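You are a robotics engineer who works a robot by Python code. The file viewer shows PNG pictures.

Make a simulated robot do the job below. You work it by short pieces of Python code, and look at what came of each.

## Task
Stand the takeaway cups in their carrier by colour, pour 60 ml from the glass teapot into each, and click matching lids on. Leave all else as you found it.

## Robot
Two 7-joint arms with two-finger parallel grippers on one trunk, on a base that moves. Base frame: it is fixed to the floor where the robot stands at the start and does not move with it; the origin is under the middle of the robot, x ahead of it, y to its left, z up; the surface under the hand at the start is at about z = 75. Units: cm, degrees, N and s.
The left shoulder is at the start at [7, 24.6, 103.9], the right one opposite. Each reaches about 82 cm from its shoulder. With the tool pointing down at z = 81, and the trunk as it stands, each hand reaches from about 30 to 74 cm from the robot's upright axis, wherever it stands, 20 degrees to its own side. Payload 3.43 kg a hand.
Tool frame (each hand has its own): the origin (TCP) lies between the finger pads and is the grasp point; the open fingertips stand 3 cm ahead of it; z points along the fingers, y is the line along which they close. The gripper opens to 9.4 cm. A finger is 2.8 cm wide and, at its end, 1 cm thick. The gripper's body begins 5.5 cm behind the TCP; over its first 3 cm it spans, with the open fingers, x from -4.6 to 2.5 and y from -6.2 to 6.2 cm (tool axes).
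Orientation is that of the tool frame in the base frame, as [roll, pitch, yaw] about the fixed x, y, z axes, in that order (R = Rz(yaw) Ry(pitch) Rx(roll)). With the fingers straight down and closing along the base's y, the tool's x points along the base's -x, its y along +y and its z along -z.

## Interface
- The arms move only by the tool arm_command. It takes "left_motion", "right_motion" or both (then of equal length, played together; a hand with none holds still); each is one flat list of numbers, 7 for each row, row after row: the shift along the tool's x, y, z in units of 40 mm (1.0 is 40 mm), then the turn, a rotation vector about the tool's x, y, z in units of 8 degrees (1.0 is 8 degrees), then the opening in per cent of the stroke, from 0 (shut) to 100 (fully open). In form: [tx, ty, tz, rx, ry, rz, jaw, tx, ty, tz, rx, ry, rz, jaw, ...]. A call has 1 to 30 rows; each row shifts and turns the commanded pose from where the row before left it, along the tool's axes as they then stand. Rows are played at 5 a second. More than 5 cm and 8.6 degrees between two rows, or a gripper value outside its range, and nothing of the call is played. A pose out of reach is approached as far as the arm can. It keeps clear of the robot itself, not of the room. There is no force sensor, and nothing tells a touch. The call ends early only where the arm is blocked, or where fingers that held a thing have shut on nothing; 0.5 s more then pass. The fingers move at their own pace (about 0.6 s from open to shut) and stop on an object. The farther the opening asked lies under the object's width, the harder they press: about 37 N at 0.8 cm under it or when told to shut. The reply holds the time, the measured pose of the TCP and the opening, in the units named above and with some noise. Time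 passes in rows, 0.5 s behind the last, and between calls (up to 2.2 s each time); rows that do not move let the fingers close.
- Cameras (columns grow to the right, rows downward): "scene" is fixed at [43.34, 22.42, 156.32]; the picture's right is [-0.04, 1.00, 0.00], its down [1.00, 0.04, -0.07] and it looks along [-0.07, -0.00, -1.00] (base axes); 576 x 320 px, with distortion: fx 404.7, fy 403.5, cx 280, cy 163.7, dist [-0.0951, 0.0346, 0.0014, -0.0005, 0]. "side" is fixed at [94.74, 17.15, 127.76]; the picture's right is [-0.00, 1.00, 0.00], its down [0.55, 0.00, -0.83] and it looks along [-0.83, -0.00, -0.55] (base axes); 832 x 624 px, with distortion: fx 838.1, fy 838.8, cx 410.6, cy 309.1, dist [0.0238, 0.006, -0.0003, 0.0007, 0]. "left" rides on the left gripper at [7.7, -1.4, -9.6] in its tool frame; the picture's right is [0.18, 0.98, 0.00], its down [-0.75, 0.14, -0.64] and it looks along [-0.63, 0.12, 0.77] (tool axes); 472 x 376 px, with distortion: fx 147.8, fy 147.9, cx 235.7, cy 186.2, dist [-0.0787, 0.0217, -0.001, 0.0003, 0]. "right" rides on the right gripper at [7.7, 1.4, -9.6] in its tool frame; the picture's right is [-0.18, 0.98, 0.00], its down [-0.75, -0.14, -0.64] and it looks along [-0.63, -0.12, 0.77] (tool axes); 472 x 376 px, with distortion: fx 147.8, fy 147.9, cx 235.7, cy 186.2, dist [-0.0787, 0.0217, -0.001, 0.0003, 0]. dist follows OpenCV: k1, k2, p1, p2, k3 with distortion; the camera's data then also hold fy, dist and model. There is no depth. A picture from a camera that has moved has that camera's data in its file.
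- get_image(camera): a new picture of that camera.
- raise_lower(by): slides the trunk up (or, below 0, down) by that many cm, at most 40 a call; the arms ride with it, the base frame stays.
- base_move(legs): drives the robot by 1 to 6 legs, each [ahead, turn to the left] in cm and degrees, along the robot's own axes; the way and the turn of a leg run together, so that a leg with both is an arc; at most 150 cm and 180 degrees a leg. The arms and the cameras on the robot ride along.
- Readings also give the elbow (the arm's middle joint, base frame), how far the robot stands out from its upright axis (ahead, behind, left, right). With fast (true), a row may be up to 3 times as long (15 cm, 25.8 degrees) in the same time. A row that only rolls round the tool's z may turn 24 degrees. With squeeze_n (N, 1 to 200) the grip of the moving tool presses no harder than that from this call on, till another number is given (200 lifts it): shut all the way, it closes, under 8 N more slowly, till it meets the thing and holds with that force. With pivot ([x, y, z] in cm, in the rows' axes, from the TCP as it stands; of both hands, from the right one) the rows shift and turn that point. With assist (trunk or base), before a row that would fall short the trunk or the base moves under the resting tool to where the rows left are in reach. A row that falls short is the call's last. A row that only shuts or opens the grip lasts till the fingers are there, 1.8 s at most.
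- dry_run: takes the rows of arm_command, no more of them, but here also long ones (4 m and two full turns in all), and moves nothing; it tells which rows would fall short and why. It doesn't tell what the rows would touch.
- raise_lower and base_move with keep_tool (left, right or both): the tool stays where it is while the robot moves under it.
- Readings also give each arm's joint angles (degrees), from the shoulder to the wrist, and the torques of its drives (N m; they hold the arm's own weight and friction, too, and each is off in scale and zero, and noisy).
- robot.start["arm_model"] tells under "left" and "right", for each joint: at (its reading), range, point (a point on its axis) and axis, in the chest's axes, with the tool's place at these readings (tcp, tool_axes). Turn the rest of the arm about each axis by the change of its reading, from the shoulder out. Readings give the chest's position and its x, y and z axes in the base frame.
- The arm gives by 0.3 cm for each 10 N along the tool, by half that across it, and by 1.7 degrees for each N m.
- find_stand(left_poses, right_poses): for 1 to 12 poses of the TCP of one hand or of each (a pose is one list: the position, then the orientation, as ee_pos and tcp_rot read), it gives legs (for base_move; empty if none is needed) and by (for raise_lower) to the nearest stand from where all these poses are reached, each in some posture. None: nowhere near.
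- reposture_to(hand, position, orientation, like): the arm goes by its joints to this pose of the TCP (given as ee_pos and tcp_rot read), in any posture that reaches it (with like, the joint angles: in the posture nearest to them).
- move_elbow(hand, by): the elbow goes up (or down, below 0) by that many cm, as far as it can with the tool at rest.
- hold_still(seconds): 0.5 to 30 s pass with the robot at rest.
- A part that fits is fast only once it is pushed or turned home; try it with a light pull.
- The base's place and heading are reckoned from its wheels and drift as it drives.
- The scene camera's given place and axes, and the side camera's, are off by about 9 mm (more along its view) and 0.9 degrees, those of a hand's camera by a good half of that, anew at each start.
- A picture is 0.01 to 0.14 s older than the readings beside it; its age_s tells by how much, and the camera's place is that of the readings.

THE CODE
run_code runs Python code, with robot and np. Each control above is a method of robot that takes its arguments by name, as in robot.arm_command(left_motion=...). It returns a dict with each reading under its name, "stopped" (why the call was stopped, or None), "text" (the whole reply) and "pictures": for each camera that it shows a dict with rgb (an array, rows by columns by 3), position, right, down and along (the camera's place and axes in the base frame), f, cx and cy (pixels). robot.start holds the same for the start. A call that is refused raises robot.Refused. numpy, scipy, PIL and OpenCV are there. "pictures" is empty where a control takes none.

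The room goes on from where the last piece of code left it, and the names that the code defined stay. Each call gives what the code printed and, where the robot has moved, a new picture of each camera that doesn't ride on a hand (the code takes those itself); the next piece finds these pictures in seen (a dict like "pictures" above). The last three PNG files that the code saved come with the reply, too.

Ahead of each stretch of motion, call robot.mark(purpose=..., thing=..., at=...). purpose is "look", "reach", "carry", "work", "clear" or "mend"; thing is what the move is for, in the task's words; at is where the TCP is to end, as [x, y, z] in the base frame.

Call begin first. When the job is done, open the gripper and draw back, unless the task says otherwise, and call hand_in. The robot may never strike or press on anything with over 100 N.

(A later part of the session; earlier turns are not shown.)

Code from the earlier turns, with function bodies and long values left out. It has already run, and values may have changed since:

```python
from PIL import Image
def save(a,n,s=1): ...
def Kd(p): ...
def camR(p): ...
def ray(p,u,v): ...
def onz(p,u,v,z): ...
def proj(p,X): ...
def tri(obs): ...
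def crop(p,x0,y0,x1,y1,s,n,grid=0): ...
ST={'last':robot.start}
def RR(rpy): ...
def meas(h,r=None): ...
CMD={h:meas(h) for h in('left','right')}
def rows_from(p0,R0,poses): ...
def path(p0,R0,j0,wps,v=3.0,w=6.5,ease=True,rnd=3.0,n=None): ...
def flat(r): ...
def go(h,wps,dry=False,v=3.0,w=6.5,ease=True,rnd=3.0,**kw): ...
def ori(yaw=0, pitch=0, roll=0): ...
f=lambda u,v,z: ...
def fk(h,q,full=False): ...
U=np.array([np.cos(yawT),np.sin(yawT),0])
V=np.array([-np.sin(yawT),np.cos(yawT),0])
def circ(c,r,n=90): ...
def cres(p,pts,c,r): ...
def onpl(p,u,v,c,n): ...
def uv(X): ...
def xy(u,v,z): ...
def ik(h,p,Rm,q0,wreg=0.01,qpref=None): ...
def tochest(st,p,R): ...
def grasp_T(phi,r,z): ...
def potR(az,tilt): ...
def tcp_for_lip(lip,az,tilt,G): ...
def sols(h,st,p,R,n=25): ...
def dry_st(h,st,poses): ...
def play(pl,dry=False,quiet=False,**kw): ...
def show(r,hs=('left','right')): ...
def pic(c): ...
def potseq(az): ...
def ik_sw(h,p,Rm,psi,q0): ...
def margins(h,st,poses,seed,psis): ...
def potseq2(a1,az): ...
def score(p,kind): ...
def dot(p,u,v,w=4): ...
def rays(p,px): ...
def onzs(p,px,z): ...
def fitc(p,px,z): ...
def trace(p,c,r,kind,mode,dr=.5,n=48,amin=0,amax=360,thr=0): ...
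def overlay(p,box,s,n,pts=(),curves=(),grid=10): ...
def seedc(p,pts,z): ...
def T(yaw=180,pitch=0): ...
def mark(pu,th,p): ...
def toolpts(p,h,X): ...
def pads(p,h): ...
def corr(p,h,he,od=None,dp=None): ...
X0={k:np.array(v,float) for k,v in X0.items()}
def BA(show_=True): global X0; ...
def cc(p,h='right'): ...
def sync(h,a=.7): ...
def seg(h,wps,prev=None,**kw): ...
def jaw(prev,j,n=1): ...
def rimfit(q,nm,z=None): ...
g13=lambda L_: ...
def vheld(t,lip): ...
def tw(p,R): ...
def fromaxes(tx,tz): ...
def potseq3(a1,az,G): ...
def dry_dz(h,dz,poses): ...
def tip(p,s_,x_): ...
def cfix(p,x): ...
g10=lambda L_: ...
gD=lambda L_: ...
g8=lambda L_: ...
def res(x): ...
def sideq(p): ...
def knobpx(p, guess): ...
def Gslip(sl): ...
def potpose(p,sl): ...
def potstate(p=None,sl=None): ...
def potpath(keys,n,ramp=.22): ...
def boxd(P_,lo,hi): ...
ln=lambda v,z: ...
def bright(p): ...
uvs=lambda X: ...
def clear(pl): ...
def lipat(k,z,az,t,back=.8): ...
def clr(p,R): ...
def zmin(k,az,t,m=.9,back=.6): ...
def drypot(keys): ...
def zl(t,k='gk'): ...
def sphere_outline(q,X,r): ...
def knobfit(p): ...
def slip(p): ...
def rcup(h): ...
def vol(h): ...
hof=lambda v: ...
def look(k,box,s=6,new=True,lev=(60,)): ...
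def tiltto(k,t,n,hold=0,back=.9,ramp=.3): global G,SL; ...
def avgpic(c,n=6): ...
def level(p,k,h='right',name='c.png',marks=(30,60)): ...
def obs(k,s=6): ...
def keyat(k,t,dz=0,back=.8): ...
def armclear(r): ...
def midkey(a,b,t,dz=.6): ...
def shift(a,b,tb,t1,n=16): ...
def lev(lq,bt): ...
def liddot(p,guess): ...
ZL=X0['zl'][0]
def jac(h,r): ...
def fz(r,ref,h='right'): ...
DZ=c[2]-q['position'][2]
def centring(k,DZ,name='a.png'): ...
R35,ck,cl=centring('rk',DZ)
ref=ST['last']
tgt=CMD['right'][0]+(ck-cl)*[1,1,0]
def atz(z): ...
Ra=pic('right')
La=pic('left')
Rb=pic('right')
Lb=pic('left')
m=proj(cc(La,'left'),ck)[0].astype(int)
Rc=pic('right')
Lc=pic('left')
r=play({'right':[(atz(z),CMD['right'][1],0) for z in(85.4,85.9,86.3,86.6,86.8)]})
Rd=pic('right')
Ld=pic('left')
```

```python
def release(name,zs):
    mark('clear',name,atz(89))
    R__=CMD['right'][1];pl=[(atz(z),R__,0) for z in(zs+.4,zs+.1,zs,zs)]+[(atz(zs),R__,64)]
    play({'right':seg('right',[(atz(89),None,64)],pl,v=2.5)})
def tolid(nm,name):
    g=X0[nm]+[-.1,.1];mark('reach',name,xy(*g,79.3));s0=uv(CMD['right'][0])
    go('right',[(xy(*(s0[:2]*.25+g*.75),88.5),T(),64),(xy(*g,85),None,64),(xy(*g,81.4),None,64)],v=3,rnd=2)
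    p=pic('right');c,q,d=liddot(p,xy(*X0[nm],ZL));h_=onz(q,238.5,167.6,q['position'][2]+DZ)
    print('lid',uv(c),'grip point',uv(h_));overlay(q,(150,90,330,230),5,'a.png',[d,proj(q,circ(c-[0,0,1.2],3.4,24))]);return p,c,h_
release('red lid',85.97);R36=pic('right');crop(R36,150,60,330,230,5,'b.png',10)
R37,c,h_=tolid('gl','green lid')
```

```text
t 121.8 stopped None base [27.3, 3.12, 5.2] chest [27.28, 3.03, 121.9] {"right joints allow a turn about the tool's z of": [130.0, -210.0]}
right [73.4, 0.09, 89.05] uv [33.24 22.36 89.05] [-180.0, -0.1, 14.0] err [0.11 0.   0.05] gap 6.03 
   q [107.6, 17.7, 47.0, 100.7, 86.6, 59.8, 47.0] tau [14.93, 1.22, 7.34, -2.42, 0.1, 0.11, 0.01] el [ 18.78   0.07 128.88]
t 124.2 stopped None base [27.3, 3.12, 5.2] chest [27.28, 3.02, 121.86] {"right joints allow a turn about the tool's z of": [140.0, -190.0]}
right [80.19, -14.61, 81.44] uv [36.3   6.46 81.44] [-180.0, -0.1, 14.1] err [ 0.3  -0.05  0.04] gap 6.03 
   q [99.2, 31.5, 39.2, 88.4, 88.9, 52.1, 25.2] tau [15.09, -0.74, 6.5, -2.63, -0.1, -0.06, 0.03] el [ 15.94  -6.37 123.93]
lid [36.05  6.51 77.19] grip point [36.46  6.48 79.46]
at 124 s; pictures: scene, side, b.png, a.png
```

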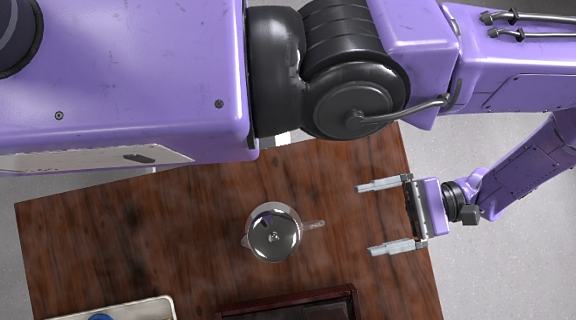

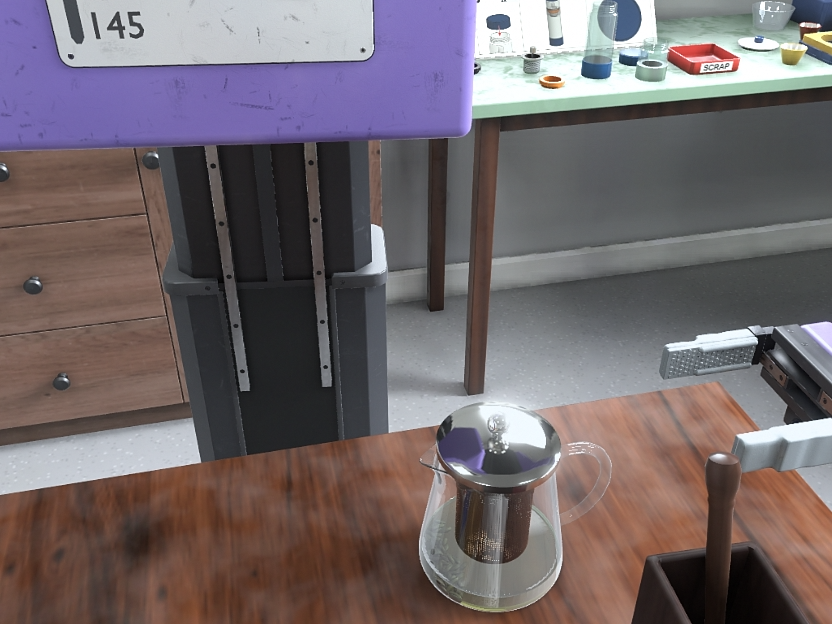

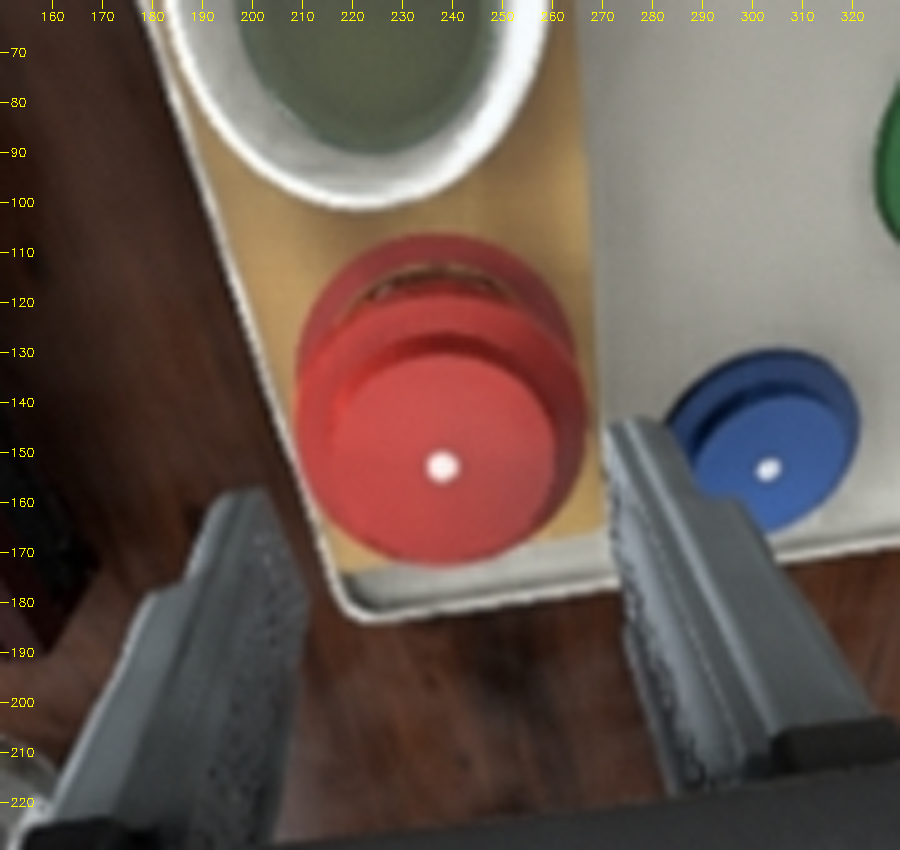

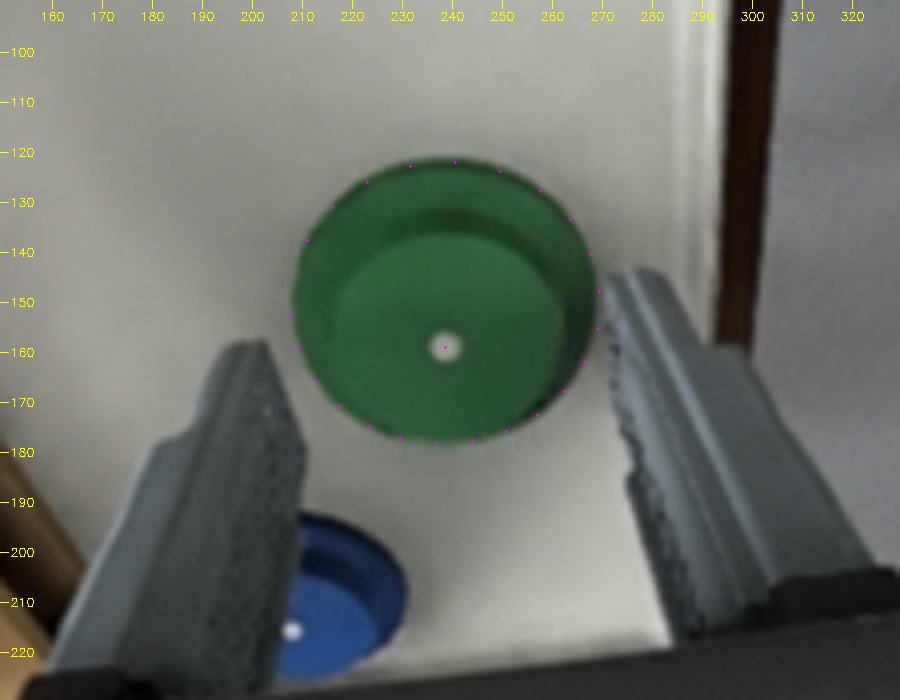

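```python
def picklid(c,h_,k,name):
    sync('right');g=CMD['right'][0]+(c-h_)*[1,1,0]+U*.12;g[2]=79.27
    pl=seg('right',[(g,T(),64)],v=1.3);pl=jaw(jaw(pl,64),0);r=play({'right':pl},squeeze_n=25)
    assert 4.6<r['right_finger_gap']<5.2
    q=cc(pic('right'));dz=ZL-q['position'][2];d=dot(q,238.5,167.5,7);off=uv(onz(q,*d,ZL))[:2]-uv(CMD['right'][0])[:2];print('dz',dz,d,off)
    t_=X0[k]-off;b=uv(g)[:2];mark('carry',name,xy(*t_,86))
    go('right',[(xy(*b,85),None,0),(xy(*(b*.75+t_*.25),89.8),None,0),(xy(*t_,90),None,0),(xy(*t_,89),None,0)],v=2.8,rnd=2.2)
    return dz
dzg=picklid(c,h_,'gk','green lid')
R38,ck,cl=centring('gk',dzg)
q=cc(R38);cg=rimfit(q,'bk');print('blue cup',uv(cg[0]),cg[1:],'-> green',uv(cg[0])[:2]+X0['gk']-X0['bk'])
level(R38,'bk')
```

```text
t 126.0 stopped None base [27.3, 3.12, 5.2] chest [27.28, 3.03, 121.86] {"right joints allow a turn about the tool's z of": [140.0, -190.0]}
right [79.77, -14.72, 79.48] uv [35.87  6.45 79.48] [180.0, -0.3, 13.7] err [-0.04 -0.08  0.21] gap 4.86 
   q [96.1, 30.7, 39.2, 86.4, 88.2, 50.1, 26.5] tau [15.11, -0.63, 6.53, -2.66, 0.01, 0.08, 0.03] el [ 15.93  -6.32 122.09]
dz -11.429866459123076 [238.52 167.19] [ 0.09 -0.11]
t 129.0 stopped None base [27.3, 3.12, 5.2] chest [27.28, 3.02, 121.88] {"right joints allow a turn about the tool's z of": [140.0, -200.0]}
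right [80.87, 1.96, 88.96] uv [40.95 22.38 88.96] [-179.8, -0.1, 13.7] err [-0.37 -0.08 -0.04] gap 4.84 
   q [102.0, 11.1, 48.9, 79.3, 94.7, 65.2, 30.4] tau [16.16, 0.49, 7.12, -3.79, -0.05, -0.08, 0.05] el [ 20.12   2.8  125.92]
dot [238.51 167.2 ] lid [41.04 22.29 86.91] flange r 3.3 cup [41.28 22.21 82.68] 27 0.008 cup-lid [ 0.24 -0.08]
blue cup [49.36 22.17 82.68] (np.float64(3.2161270753988482), 0.010070392890918933) -> green [41.3  22.23]
darker below [(58.2, 1.48), (107.7, 0.6)]
brighter below [(16.9, -0.13), (31.0, -0.16)]
greener below [(47.5, 0.12), (108.3, 0.04)]
rim [49.37 22.18 82.68] 3.23
at 129 s; pictures: scene, side, a.png, c.png
```

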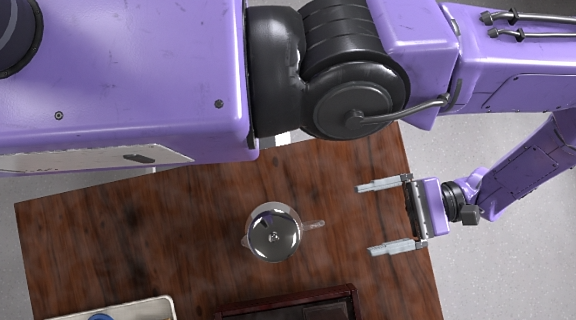

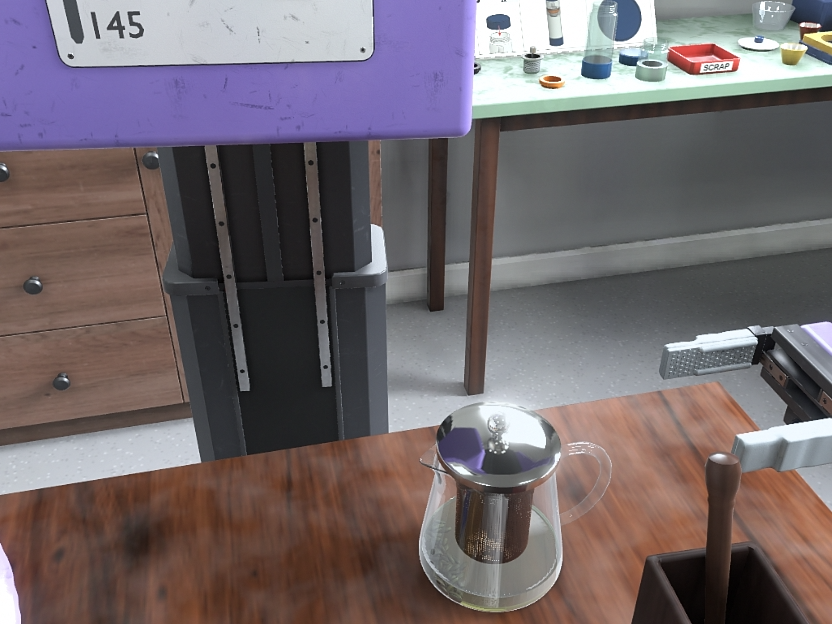

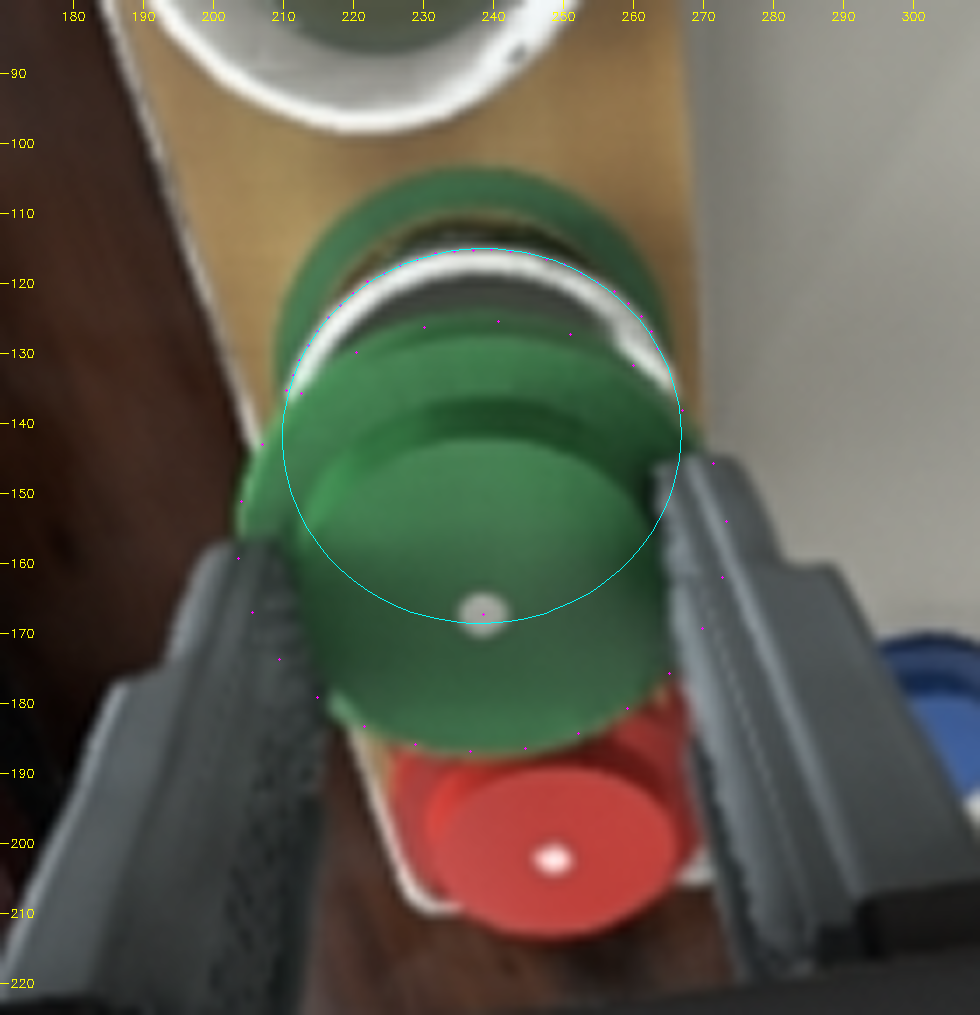

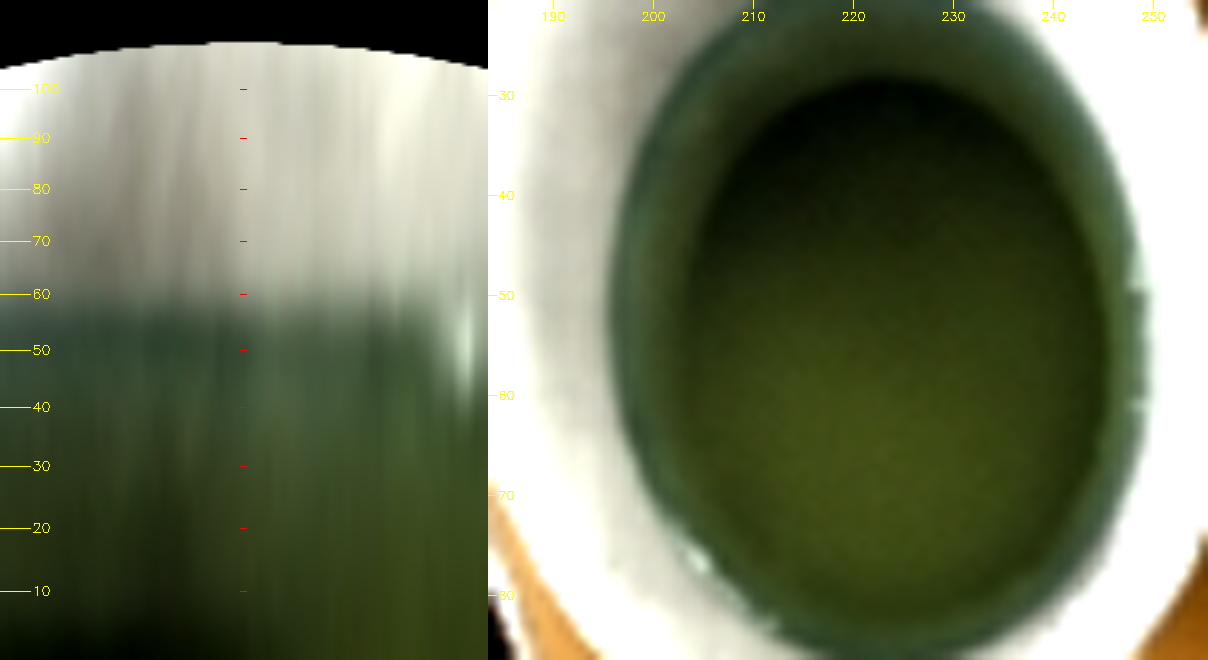

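```python
def press(name,ck,cl,du=0):
    global tgt,ref
    ref=ST['last'];tgt=CMD['right'][0]+(ck-cl)*[1,1,0]+U*du;R__=CMD['right'][1]
    mark('work',name+': press home',atz(86))
    r=play({'right':[(atz(z),R__,0) for z in(88.5,87.7,87.0,86.55,86.2,85.9,85.55,85.2,84.95)]},squeeze_n=30);F=fz(r,ref);print('F',F);zs=r['right_ee_pos'][2]
    Rc=pic('right');Lc=pic('left')
    assert 15<F[2]<45
    mark('work',name+': light pull to check',atz(86.9))
    r=play({'right':[(atz(z),R__,0) for z in(85.4,85.9,86.35,86.7,86.9)]});print('F',fz(r,ref))
    Rd=pic('right');Ld=pic('left');print(dot(Rc,238.5,167.5,7),dot(Rd,238.5,167.5,7))
    Image.fromarray(np.hstack([crop(p,185,95,295,215,5,None,10) for p in(Rc,Rd)])).save('a.png')
    m=proj(cc(Ld,'left'),ck)[0].astype(int);Image.fromarray(np.hstack([crop(p,m[0]-25,m[1]-20,m[0]+25,m[1]+20,12,None,10) for p in(Lc,Ld)])).save('b.png')
    return zs
zs=press('green lid',ck,cl,-.04)
crop(pic('left'),70,50,220,140,8,'c.png',10);
```

```text
t 131.0 stopped None base [27.29, 3.12, 5.2] chest [27.06, 3.14, 121.89] {"right joints allow a turn about the tool's z of": [140.0, -200.0]}
right [81.35, 2.02, 86.0] uv [41.43 22.32 86.  ] [180.0, -0.3, 13.7] err [-0.1   0.01  1.05] gap 4.86 
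   q [97.4, 9.4, 48.4, 74.8, 93.9, 63.2, 30.0] tau [8.02, -1.01, 2.36, -1.62, 0.0, -0.52, 0.02] el [ 20.39   4.08 123.59]
F [-1.1 -1.5 18.8]
t 132.3 stopped None base [27.3, 3.12, 5.2] chest [27.45, 2.96, 121.9] {"right joints allow a turn about the tool's z of": [140.0, -200.0]}
right [81.46, 2.0, 86.97] uv [41.53 22.28 86.97] [-179.9, 0.0, 13.6] err [ 0.01 -0.01  0.07] gap 4.86 
   q [98.8, 10.0, 48.8, 76.0, 94.1, 64.1, 29.8] tau [17.45, 0.95, 7.37, -3.68, 0.03, 0.15, -0.04] el [ 20.29   3.48 124.31]
F [ 1.9  1.3 -3.9]
[238.53 167.24] [238.51 167.2 ]
at 132 s; pictures: scene, side, a.png, b.png, c.png
```

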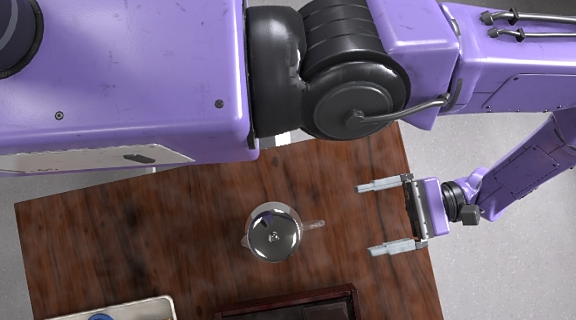

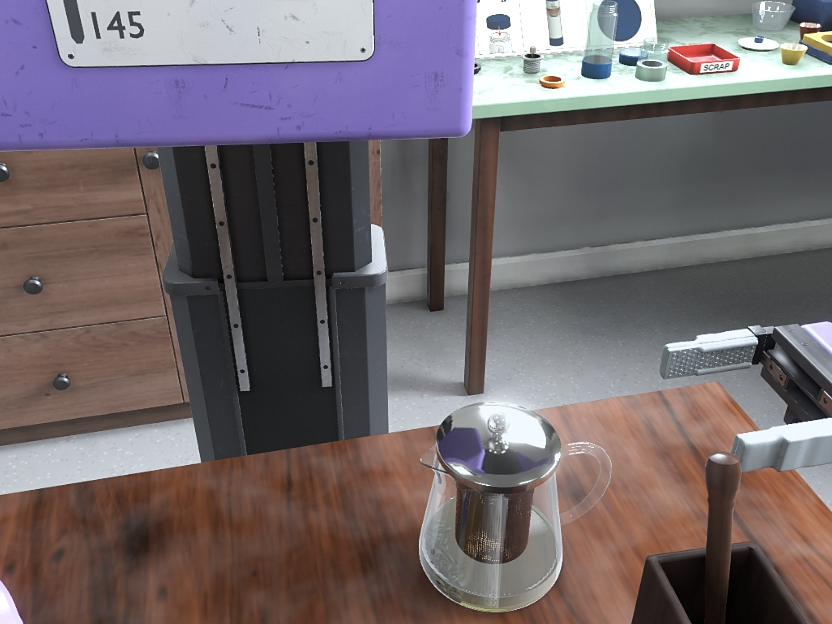

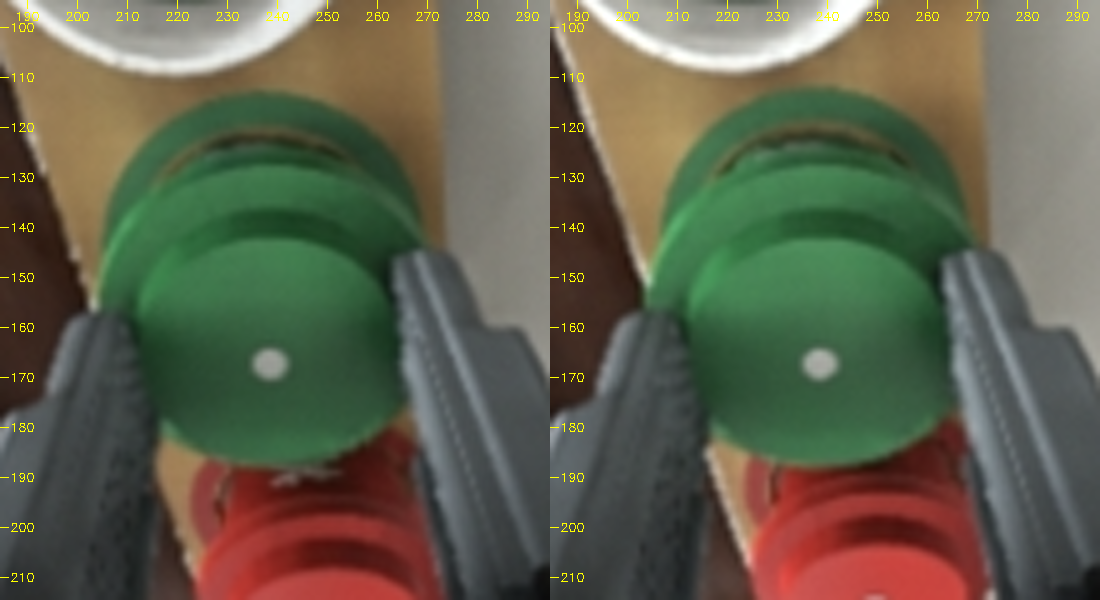

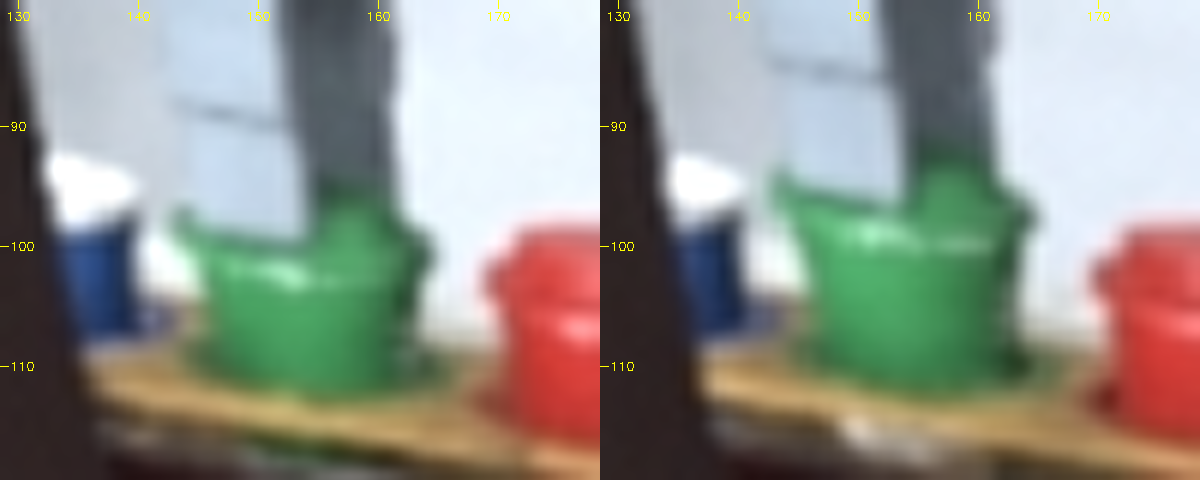

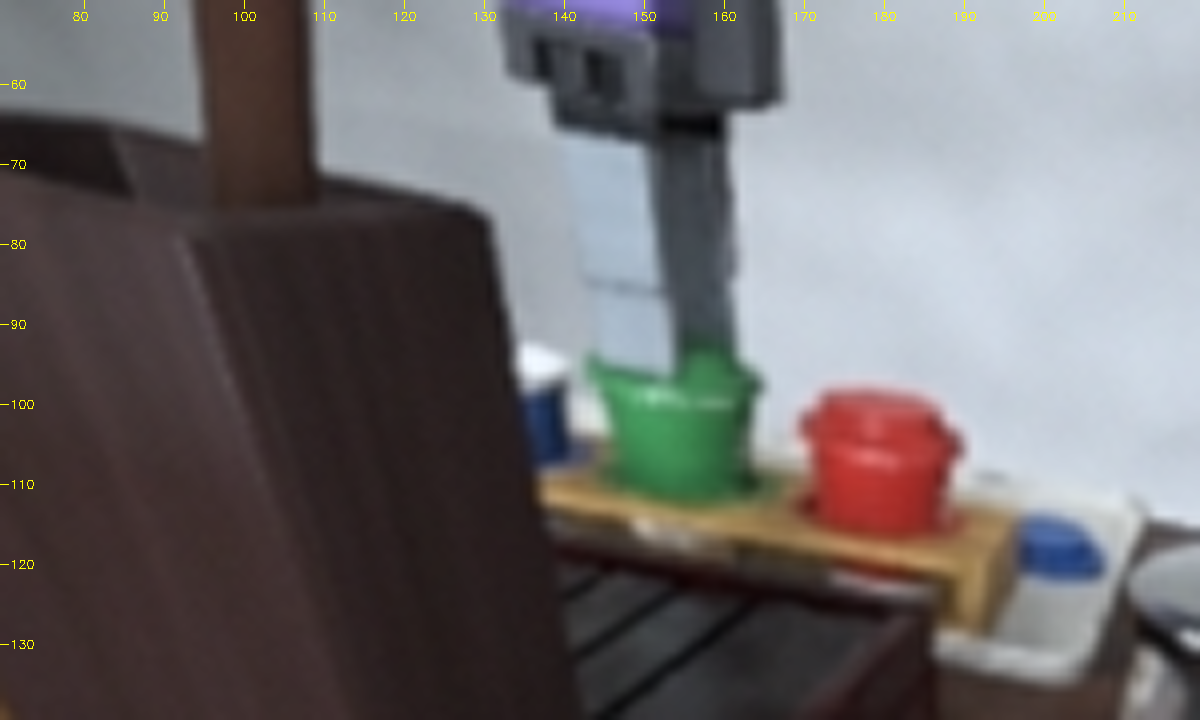

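```python
release('green lid',85.97);R39=pic('right');crop(R39,150,60,330,230,5,'b.png',10)
R40,c,h_=tolid('bl','blue lid')
```

```text
t 134.8 stopped None base [27.3, 3.12, 5.2] chest [27.42, 2.96, 121.9] {"right joints allow a turn about the tool's z of": [140.0, -200.0]}
right [81.27, 2.08, 89.0] uv [41.36 22.4  89.  ] [-179.9, 0.0, 13.6] err [-0.18  0.07  0.  ] gap 6.04 
   q [101.3, 10.9, 49.5, 78.0, 94.3, 65.9, 29.6] tau [16.94, 1.29, 7.35, -3.24, 0.05, 0.08, -0.03] el [ 20.43   3.2  125.56]
t 137.5 stopped None base [27.29, 3.12, 5.2] chest [27.41, 2.95, 121.86] {"right joints allow a turn about the tool's z of": [180.0, -220.0]}
right [70.09, -10.43, 81.22] uv [27.5  12.94 81.22] [-179.9, 0.0, 13.6] err [-0.24  0.21 -0.18] gap 6.04 
   q [104.3, 29.3, 34.4, 108.8, 75.0, 47.0, 53.4] tau [12.97, -0.77, 6.36, -1.39, -0.1, -0.06, 0.04] el [ 15.79  -5.45 125.89]
lid [27.76 12.68 77.19] grip point [27.78 12.87 79.4 ]
at 137 s; pictures: scene, side, b.png, a.png
```

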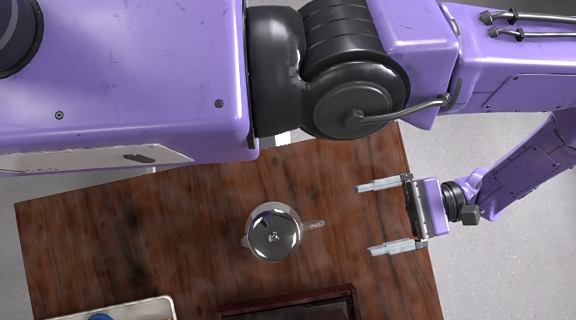

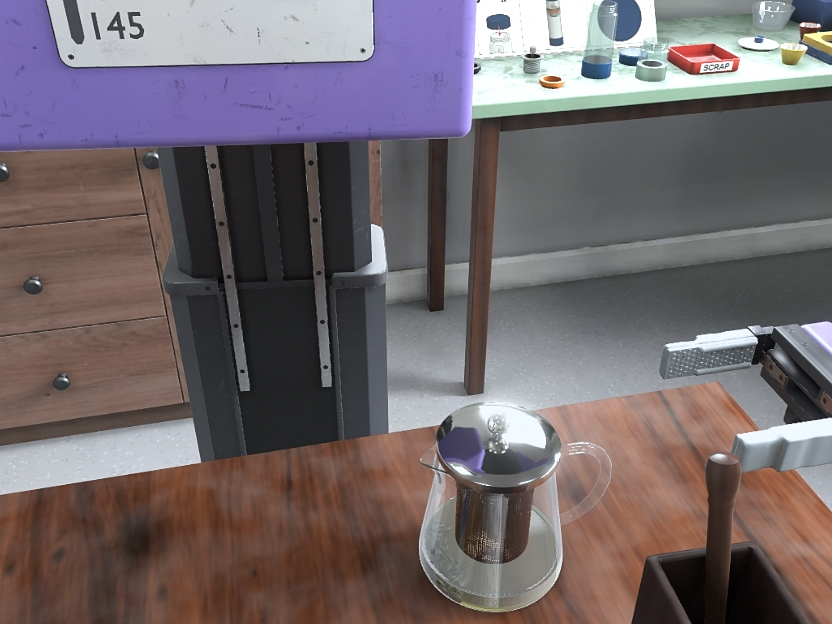

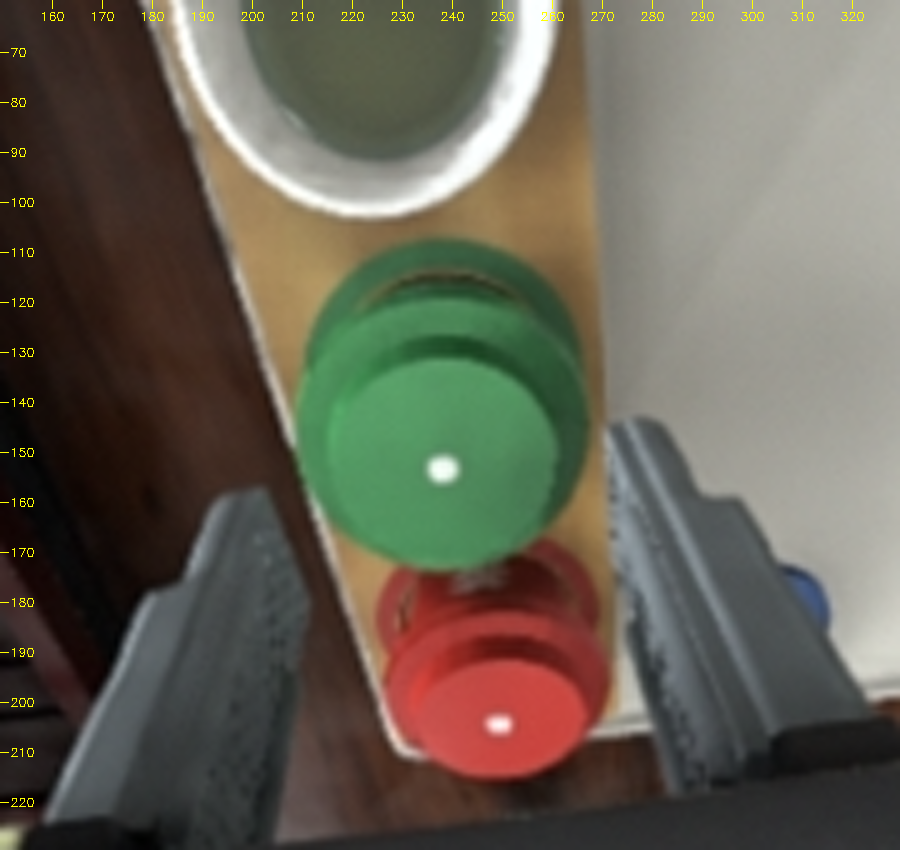

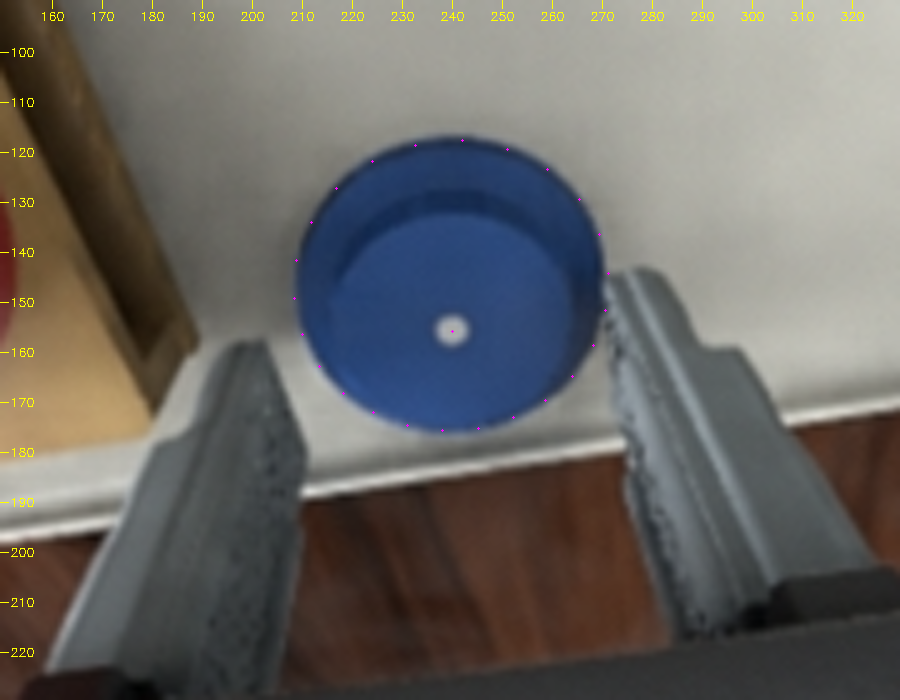

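```python
dzb=picklid(c,h_,'bk','blue lid')
R41,ck,cl=centring('bk',dzb);L41=pic('left');crop(L41,110,70,200,130,10,'b.png',10);
```

```text
t 139.4 stopped None base [27.3, 3.12, 5.2] chest [27.43, 2.95, 121.86] {"right joints allow a turn about the tool's z of": [180.0, -230.0]}
right [70.3, -10.67, 79.37] uv [27.65 12.66 79.37] [179.9, 0.0, 14.0] err [ 0.   -0.02  0.1 ] gap 4.87 
   q [101.1, 28.3, 34.3, 106.1, 73.8, 45.4, 54.0] tau [13.35, -0.69, 6.15, -1.29, -0.03, 0.08, 0.04] el [ 16.2   -5.26 124.22]
dz -11.461050730367944 [238.46 167.18] [ 0.03 -0.06]
t 142.8 stopped None base [27.29, 3.12, 5.2] chest [27.43, 2.95, 121.94] {"right joints allow a turn about the tool's z of": [160.0, -180.0]}
right [89.3, 3.82, 89.15] uv [49.58 22.16 89.15] [-179.8, 0.0, 14.0] err [ 0.16 -0.07  0.15] gap 4.87 
   q [92.0, -0.9, 50.7, 45.3, 99.9, 76.4, 7.9] tau [17.96, -0.21, 5.26, -4.92, -0.03, -0.09, 0.05] el [ 21.1    8.96 121.01]
dot [238.4  167.12] lid [49.7  22.15 87.05] flange r 3.54 cup [49.53 22.2  82.68] 26 0.018 cup-lid [-0.17  0.05]
at 143 s; pictures: scene, side, a.png, b.png
```

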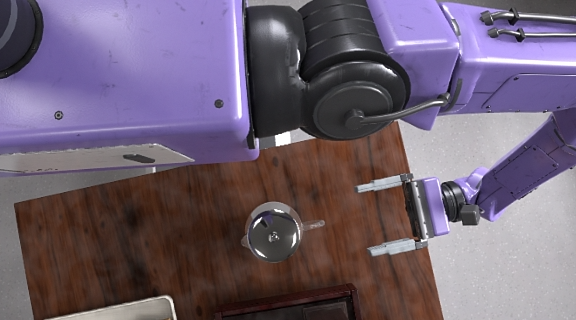

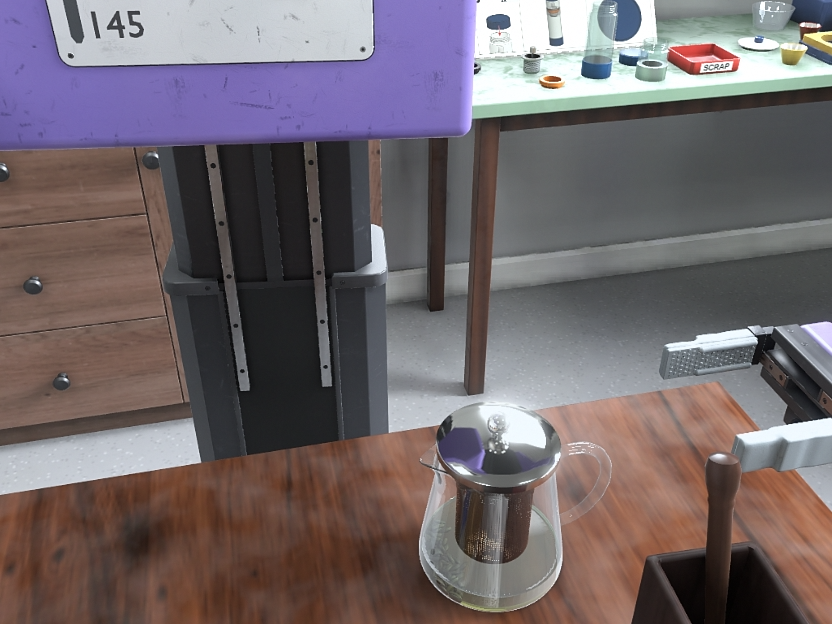

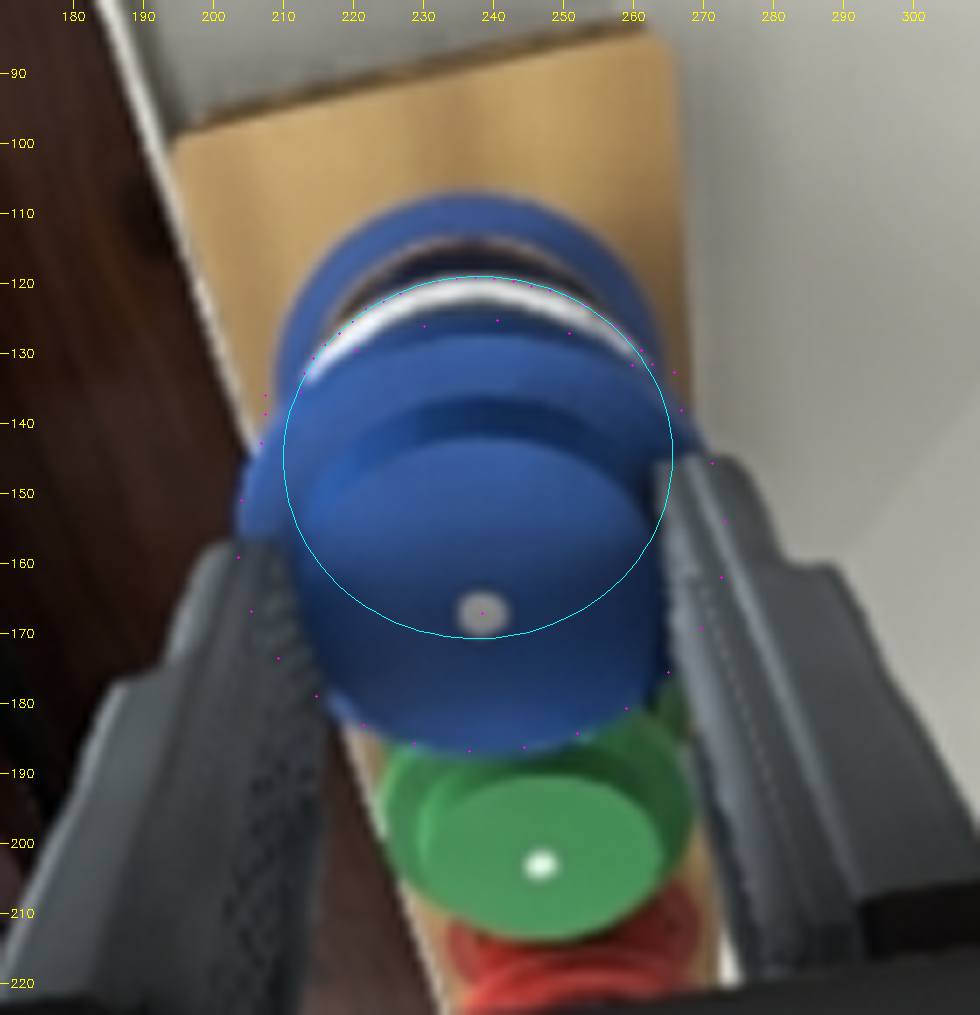

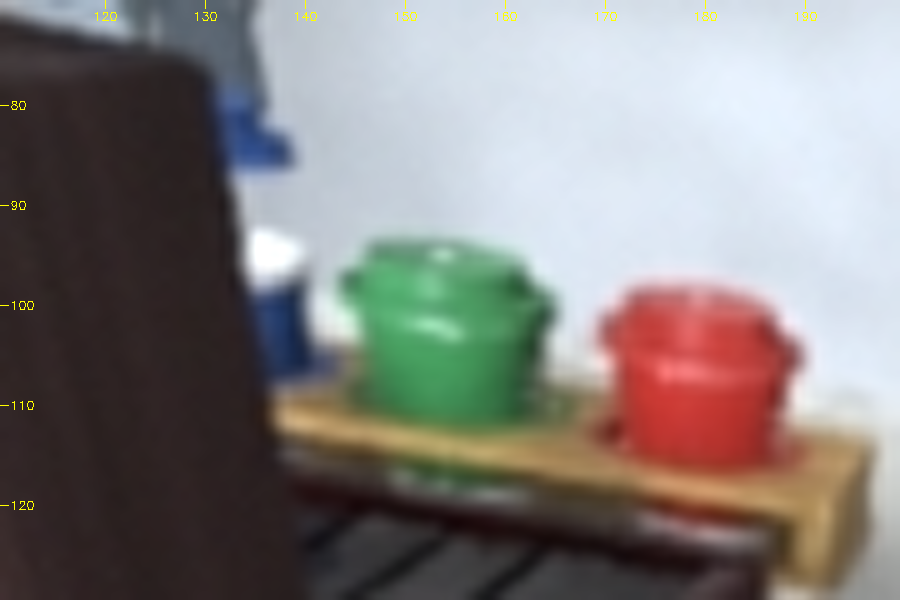

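```python
ref=ST['last'];tgt=CMD['right'][0]+(ck-cl)*[1,1,0]-U*.02;R__=CMD['right'][1]
mark('work','blue lid: press home',atz(86))
r=play({'right':[(atz(z),R__,0) for z in(88.5,87.7,87.0,86.5,86.1,85.75,85.4,85.0,84.7)]},squeeze_n=30);F=fz(r,ref);print('F',F)
Rc=pic('right');Lc=pic('left')
assert 14<F[2]<45
mark('work','blue lid: light pull to check',atz(86.9))
r=play({'right':[(atz(z),R__,0) for z in(85.25,85.8,86.3,86.7,86.9)]});print('F',fz(r,ref))
Rd=pic('right');Ld=pic('left');print(dot(Rc,238.5,167.5,7),dot(Rd,238.5,167.5,7))
Image.fromarray(np.hstack([crop(p,185,95,295,215,5,None,10) for p in(Rc,Rd)])).save('a.png')
Image.fromarray(np.hstack([crop(p,120,75,170,120,12,None,10) for p in(Lc,Ld)])).save('b.png')
```

```text
t 144.9 stopped None base [27.3, 3.12, 5.2] chest [27.02, 3.17, 121.98] {"right joints allow a turn about the tool's z of": [160.0, -180.0]}
right [89.03, 3.8, 86.05] uv [49.31 22.21 86.05] [-179.8, -0.7, 13.9] err [ 0.08 -0.09  1.35] gap 4.84 
   q [87.1, -2.3, 50.7, 41.0, 99.3, 73.7, 7.6] tau [5.14, 0.48, -0.3, -0.36, -0.21, 0.27, -0.01] el [ 21.37   9.64 118.74]
F [ 3.6  2.1 21.9]
t 146.5 stopped None base [27.3, 3.12, 5.2] chest [27.35, 3.23, 121.96] {"right joints allow a turn about the tool's z of": [160.0, -180.0]}
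right [88.96, 3.76, 86.92] uv [49.23 22.18 86.92] [180.0, 0.1, 13.9] err [ 0.01 -0.13  0.02] gap 4.84 
   q [89.2, -1.3, 50.8, 43.8, 99.1, 74.6, 8.3] tau [18.97, 0.59, 5.13, -4.23, -0.02, 0.08, -0.06] el [ 21.07   9.53 119.53]
F [ 3.9  1.8 -3.8]
[238.34 167.01] [238.39 167.09]
at 146 s; pictures: scene, side, a.png, b.png
```

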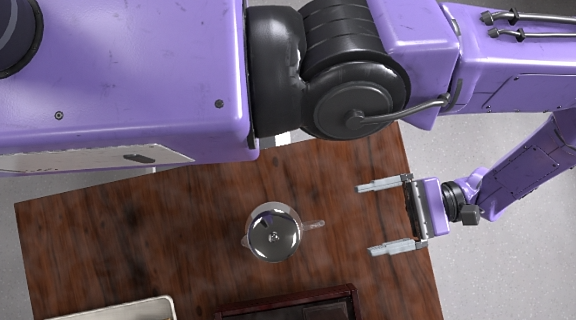

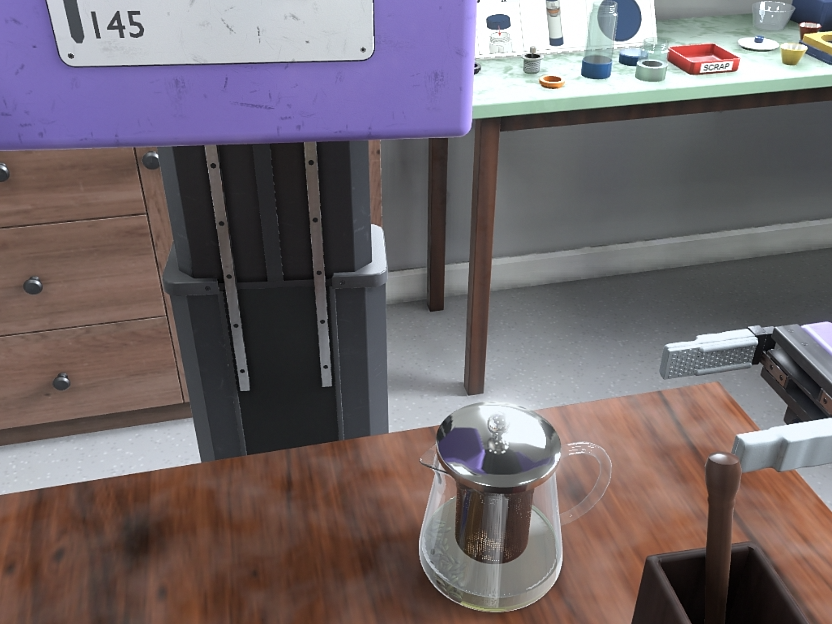

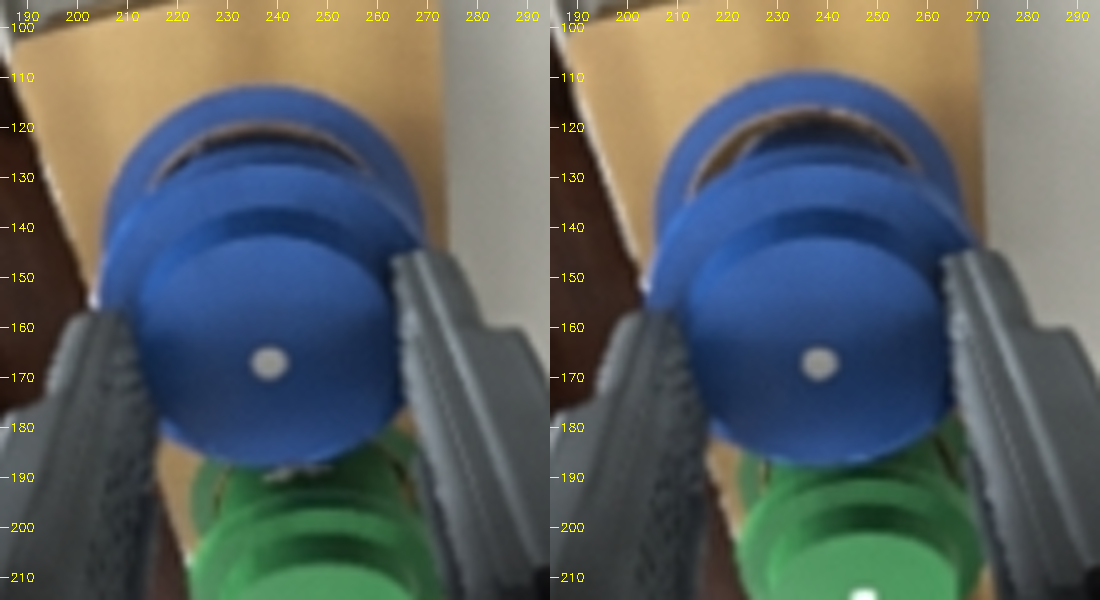

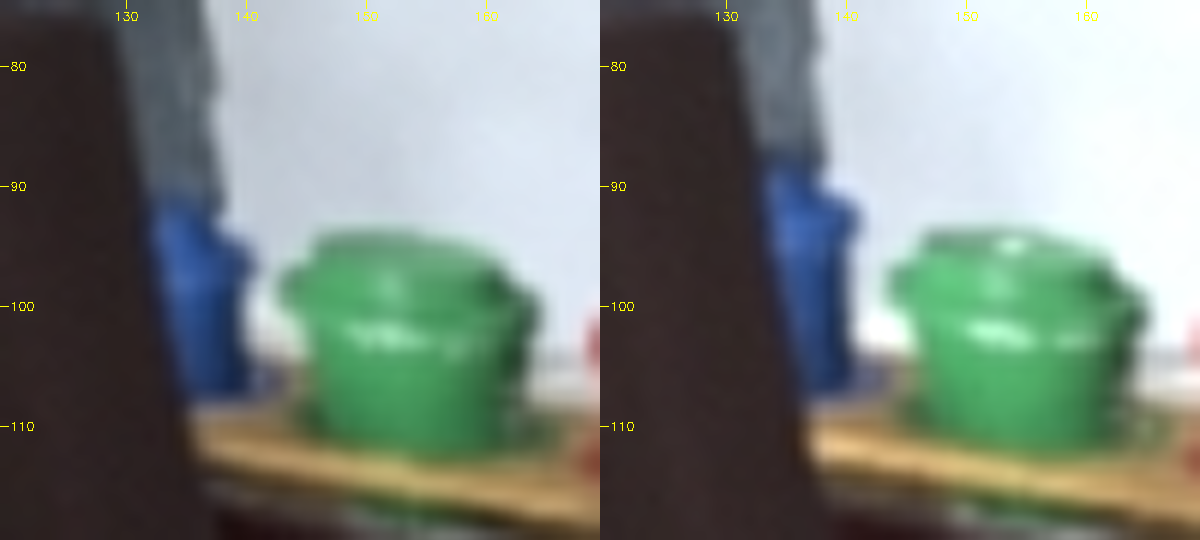

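```python
tgt=tgt+U*.14+V*.08;end=xy(41,11,98)
mark('clear','blue lid',end)
zs=85.97;pl=[(atz(z),R__,0) for z in(zs+.45,zs+.12,zs,zs)]+[(atz(zs),R__,70)]
play({'right':seg('right',[(atz(90.5),None,85),(end,None,100)],pl,v=2.8,rnd=2)})
RF2=avgpic('right',2);LF2=avgpic('left',2);SF=pic('scene');DF_=pic('side')
save(RF2['rgb'],'r.png',2.5);crop(LF2,110,50,290,200,6,'b.png',10)
q=cc(RF2)
for k in('rk','gk','bk'):
    c=xy(*X0[k],83.95);d=dot(q,*proj(q,c)[0],w=5);print(k,uv(onz(q,*d,83.95)),'ring',X0[k[0]+'r'])
```

```text
t 150.1 stopped None base [27.3, 3.12, 5.2] chest [27.34, 3.2, 121.99] {"right joints allow a turn about the tool's z of": [160.0, -180.0]}
right [83.69, -9.02, 98.02] uv [41.04 11.04 98.02] [-180.0, -0.2, 13.8] err [0.03 0.05 0.02] gap 9.16 
   q [115.9, 28.3, 45.9, 88.8, 96.2, 72.7, 15.7] tau [16.49, 0.09, 7.15, -3.93, 0.04, 0.1, -0.03] el [ 14.73  -4.97 131.56]
rk [32.93 21.49 83.95] ring [33.42 22.38]
gk [41.37 22.35 83.95] ring [41.5  22.31]
bk [49.35 22.14 83.95] ring [49.55 22.25]
at 150 s; pictures: scene, side, r.png, b.png
```

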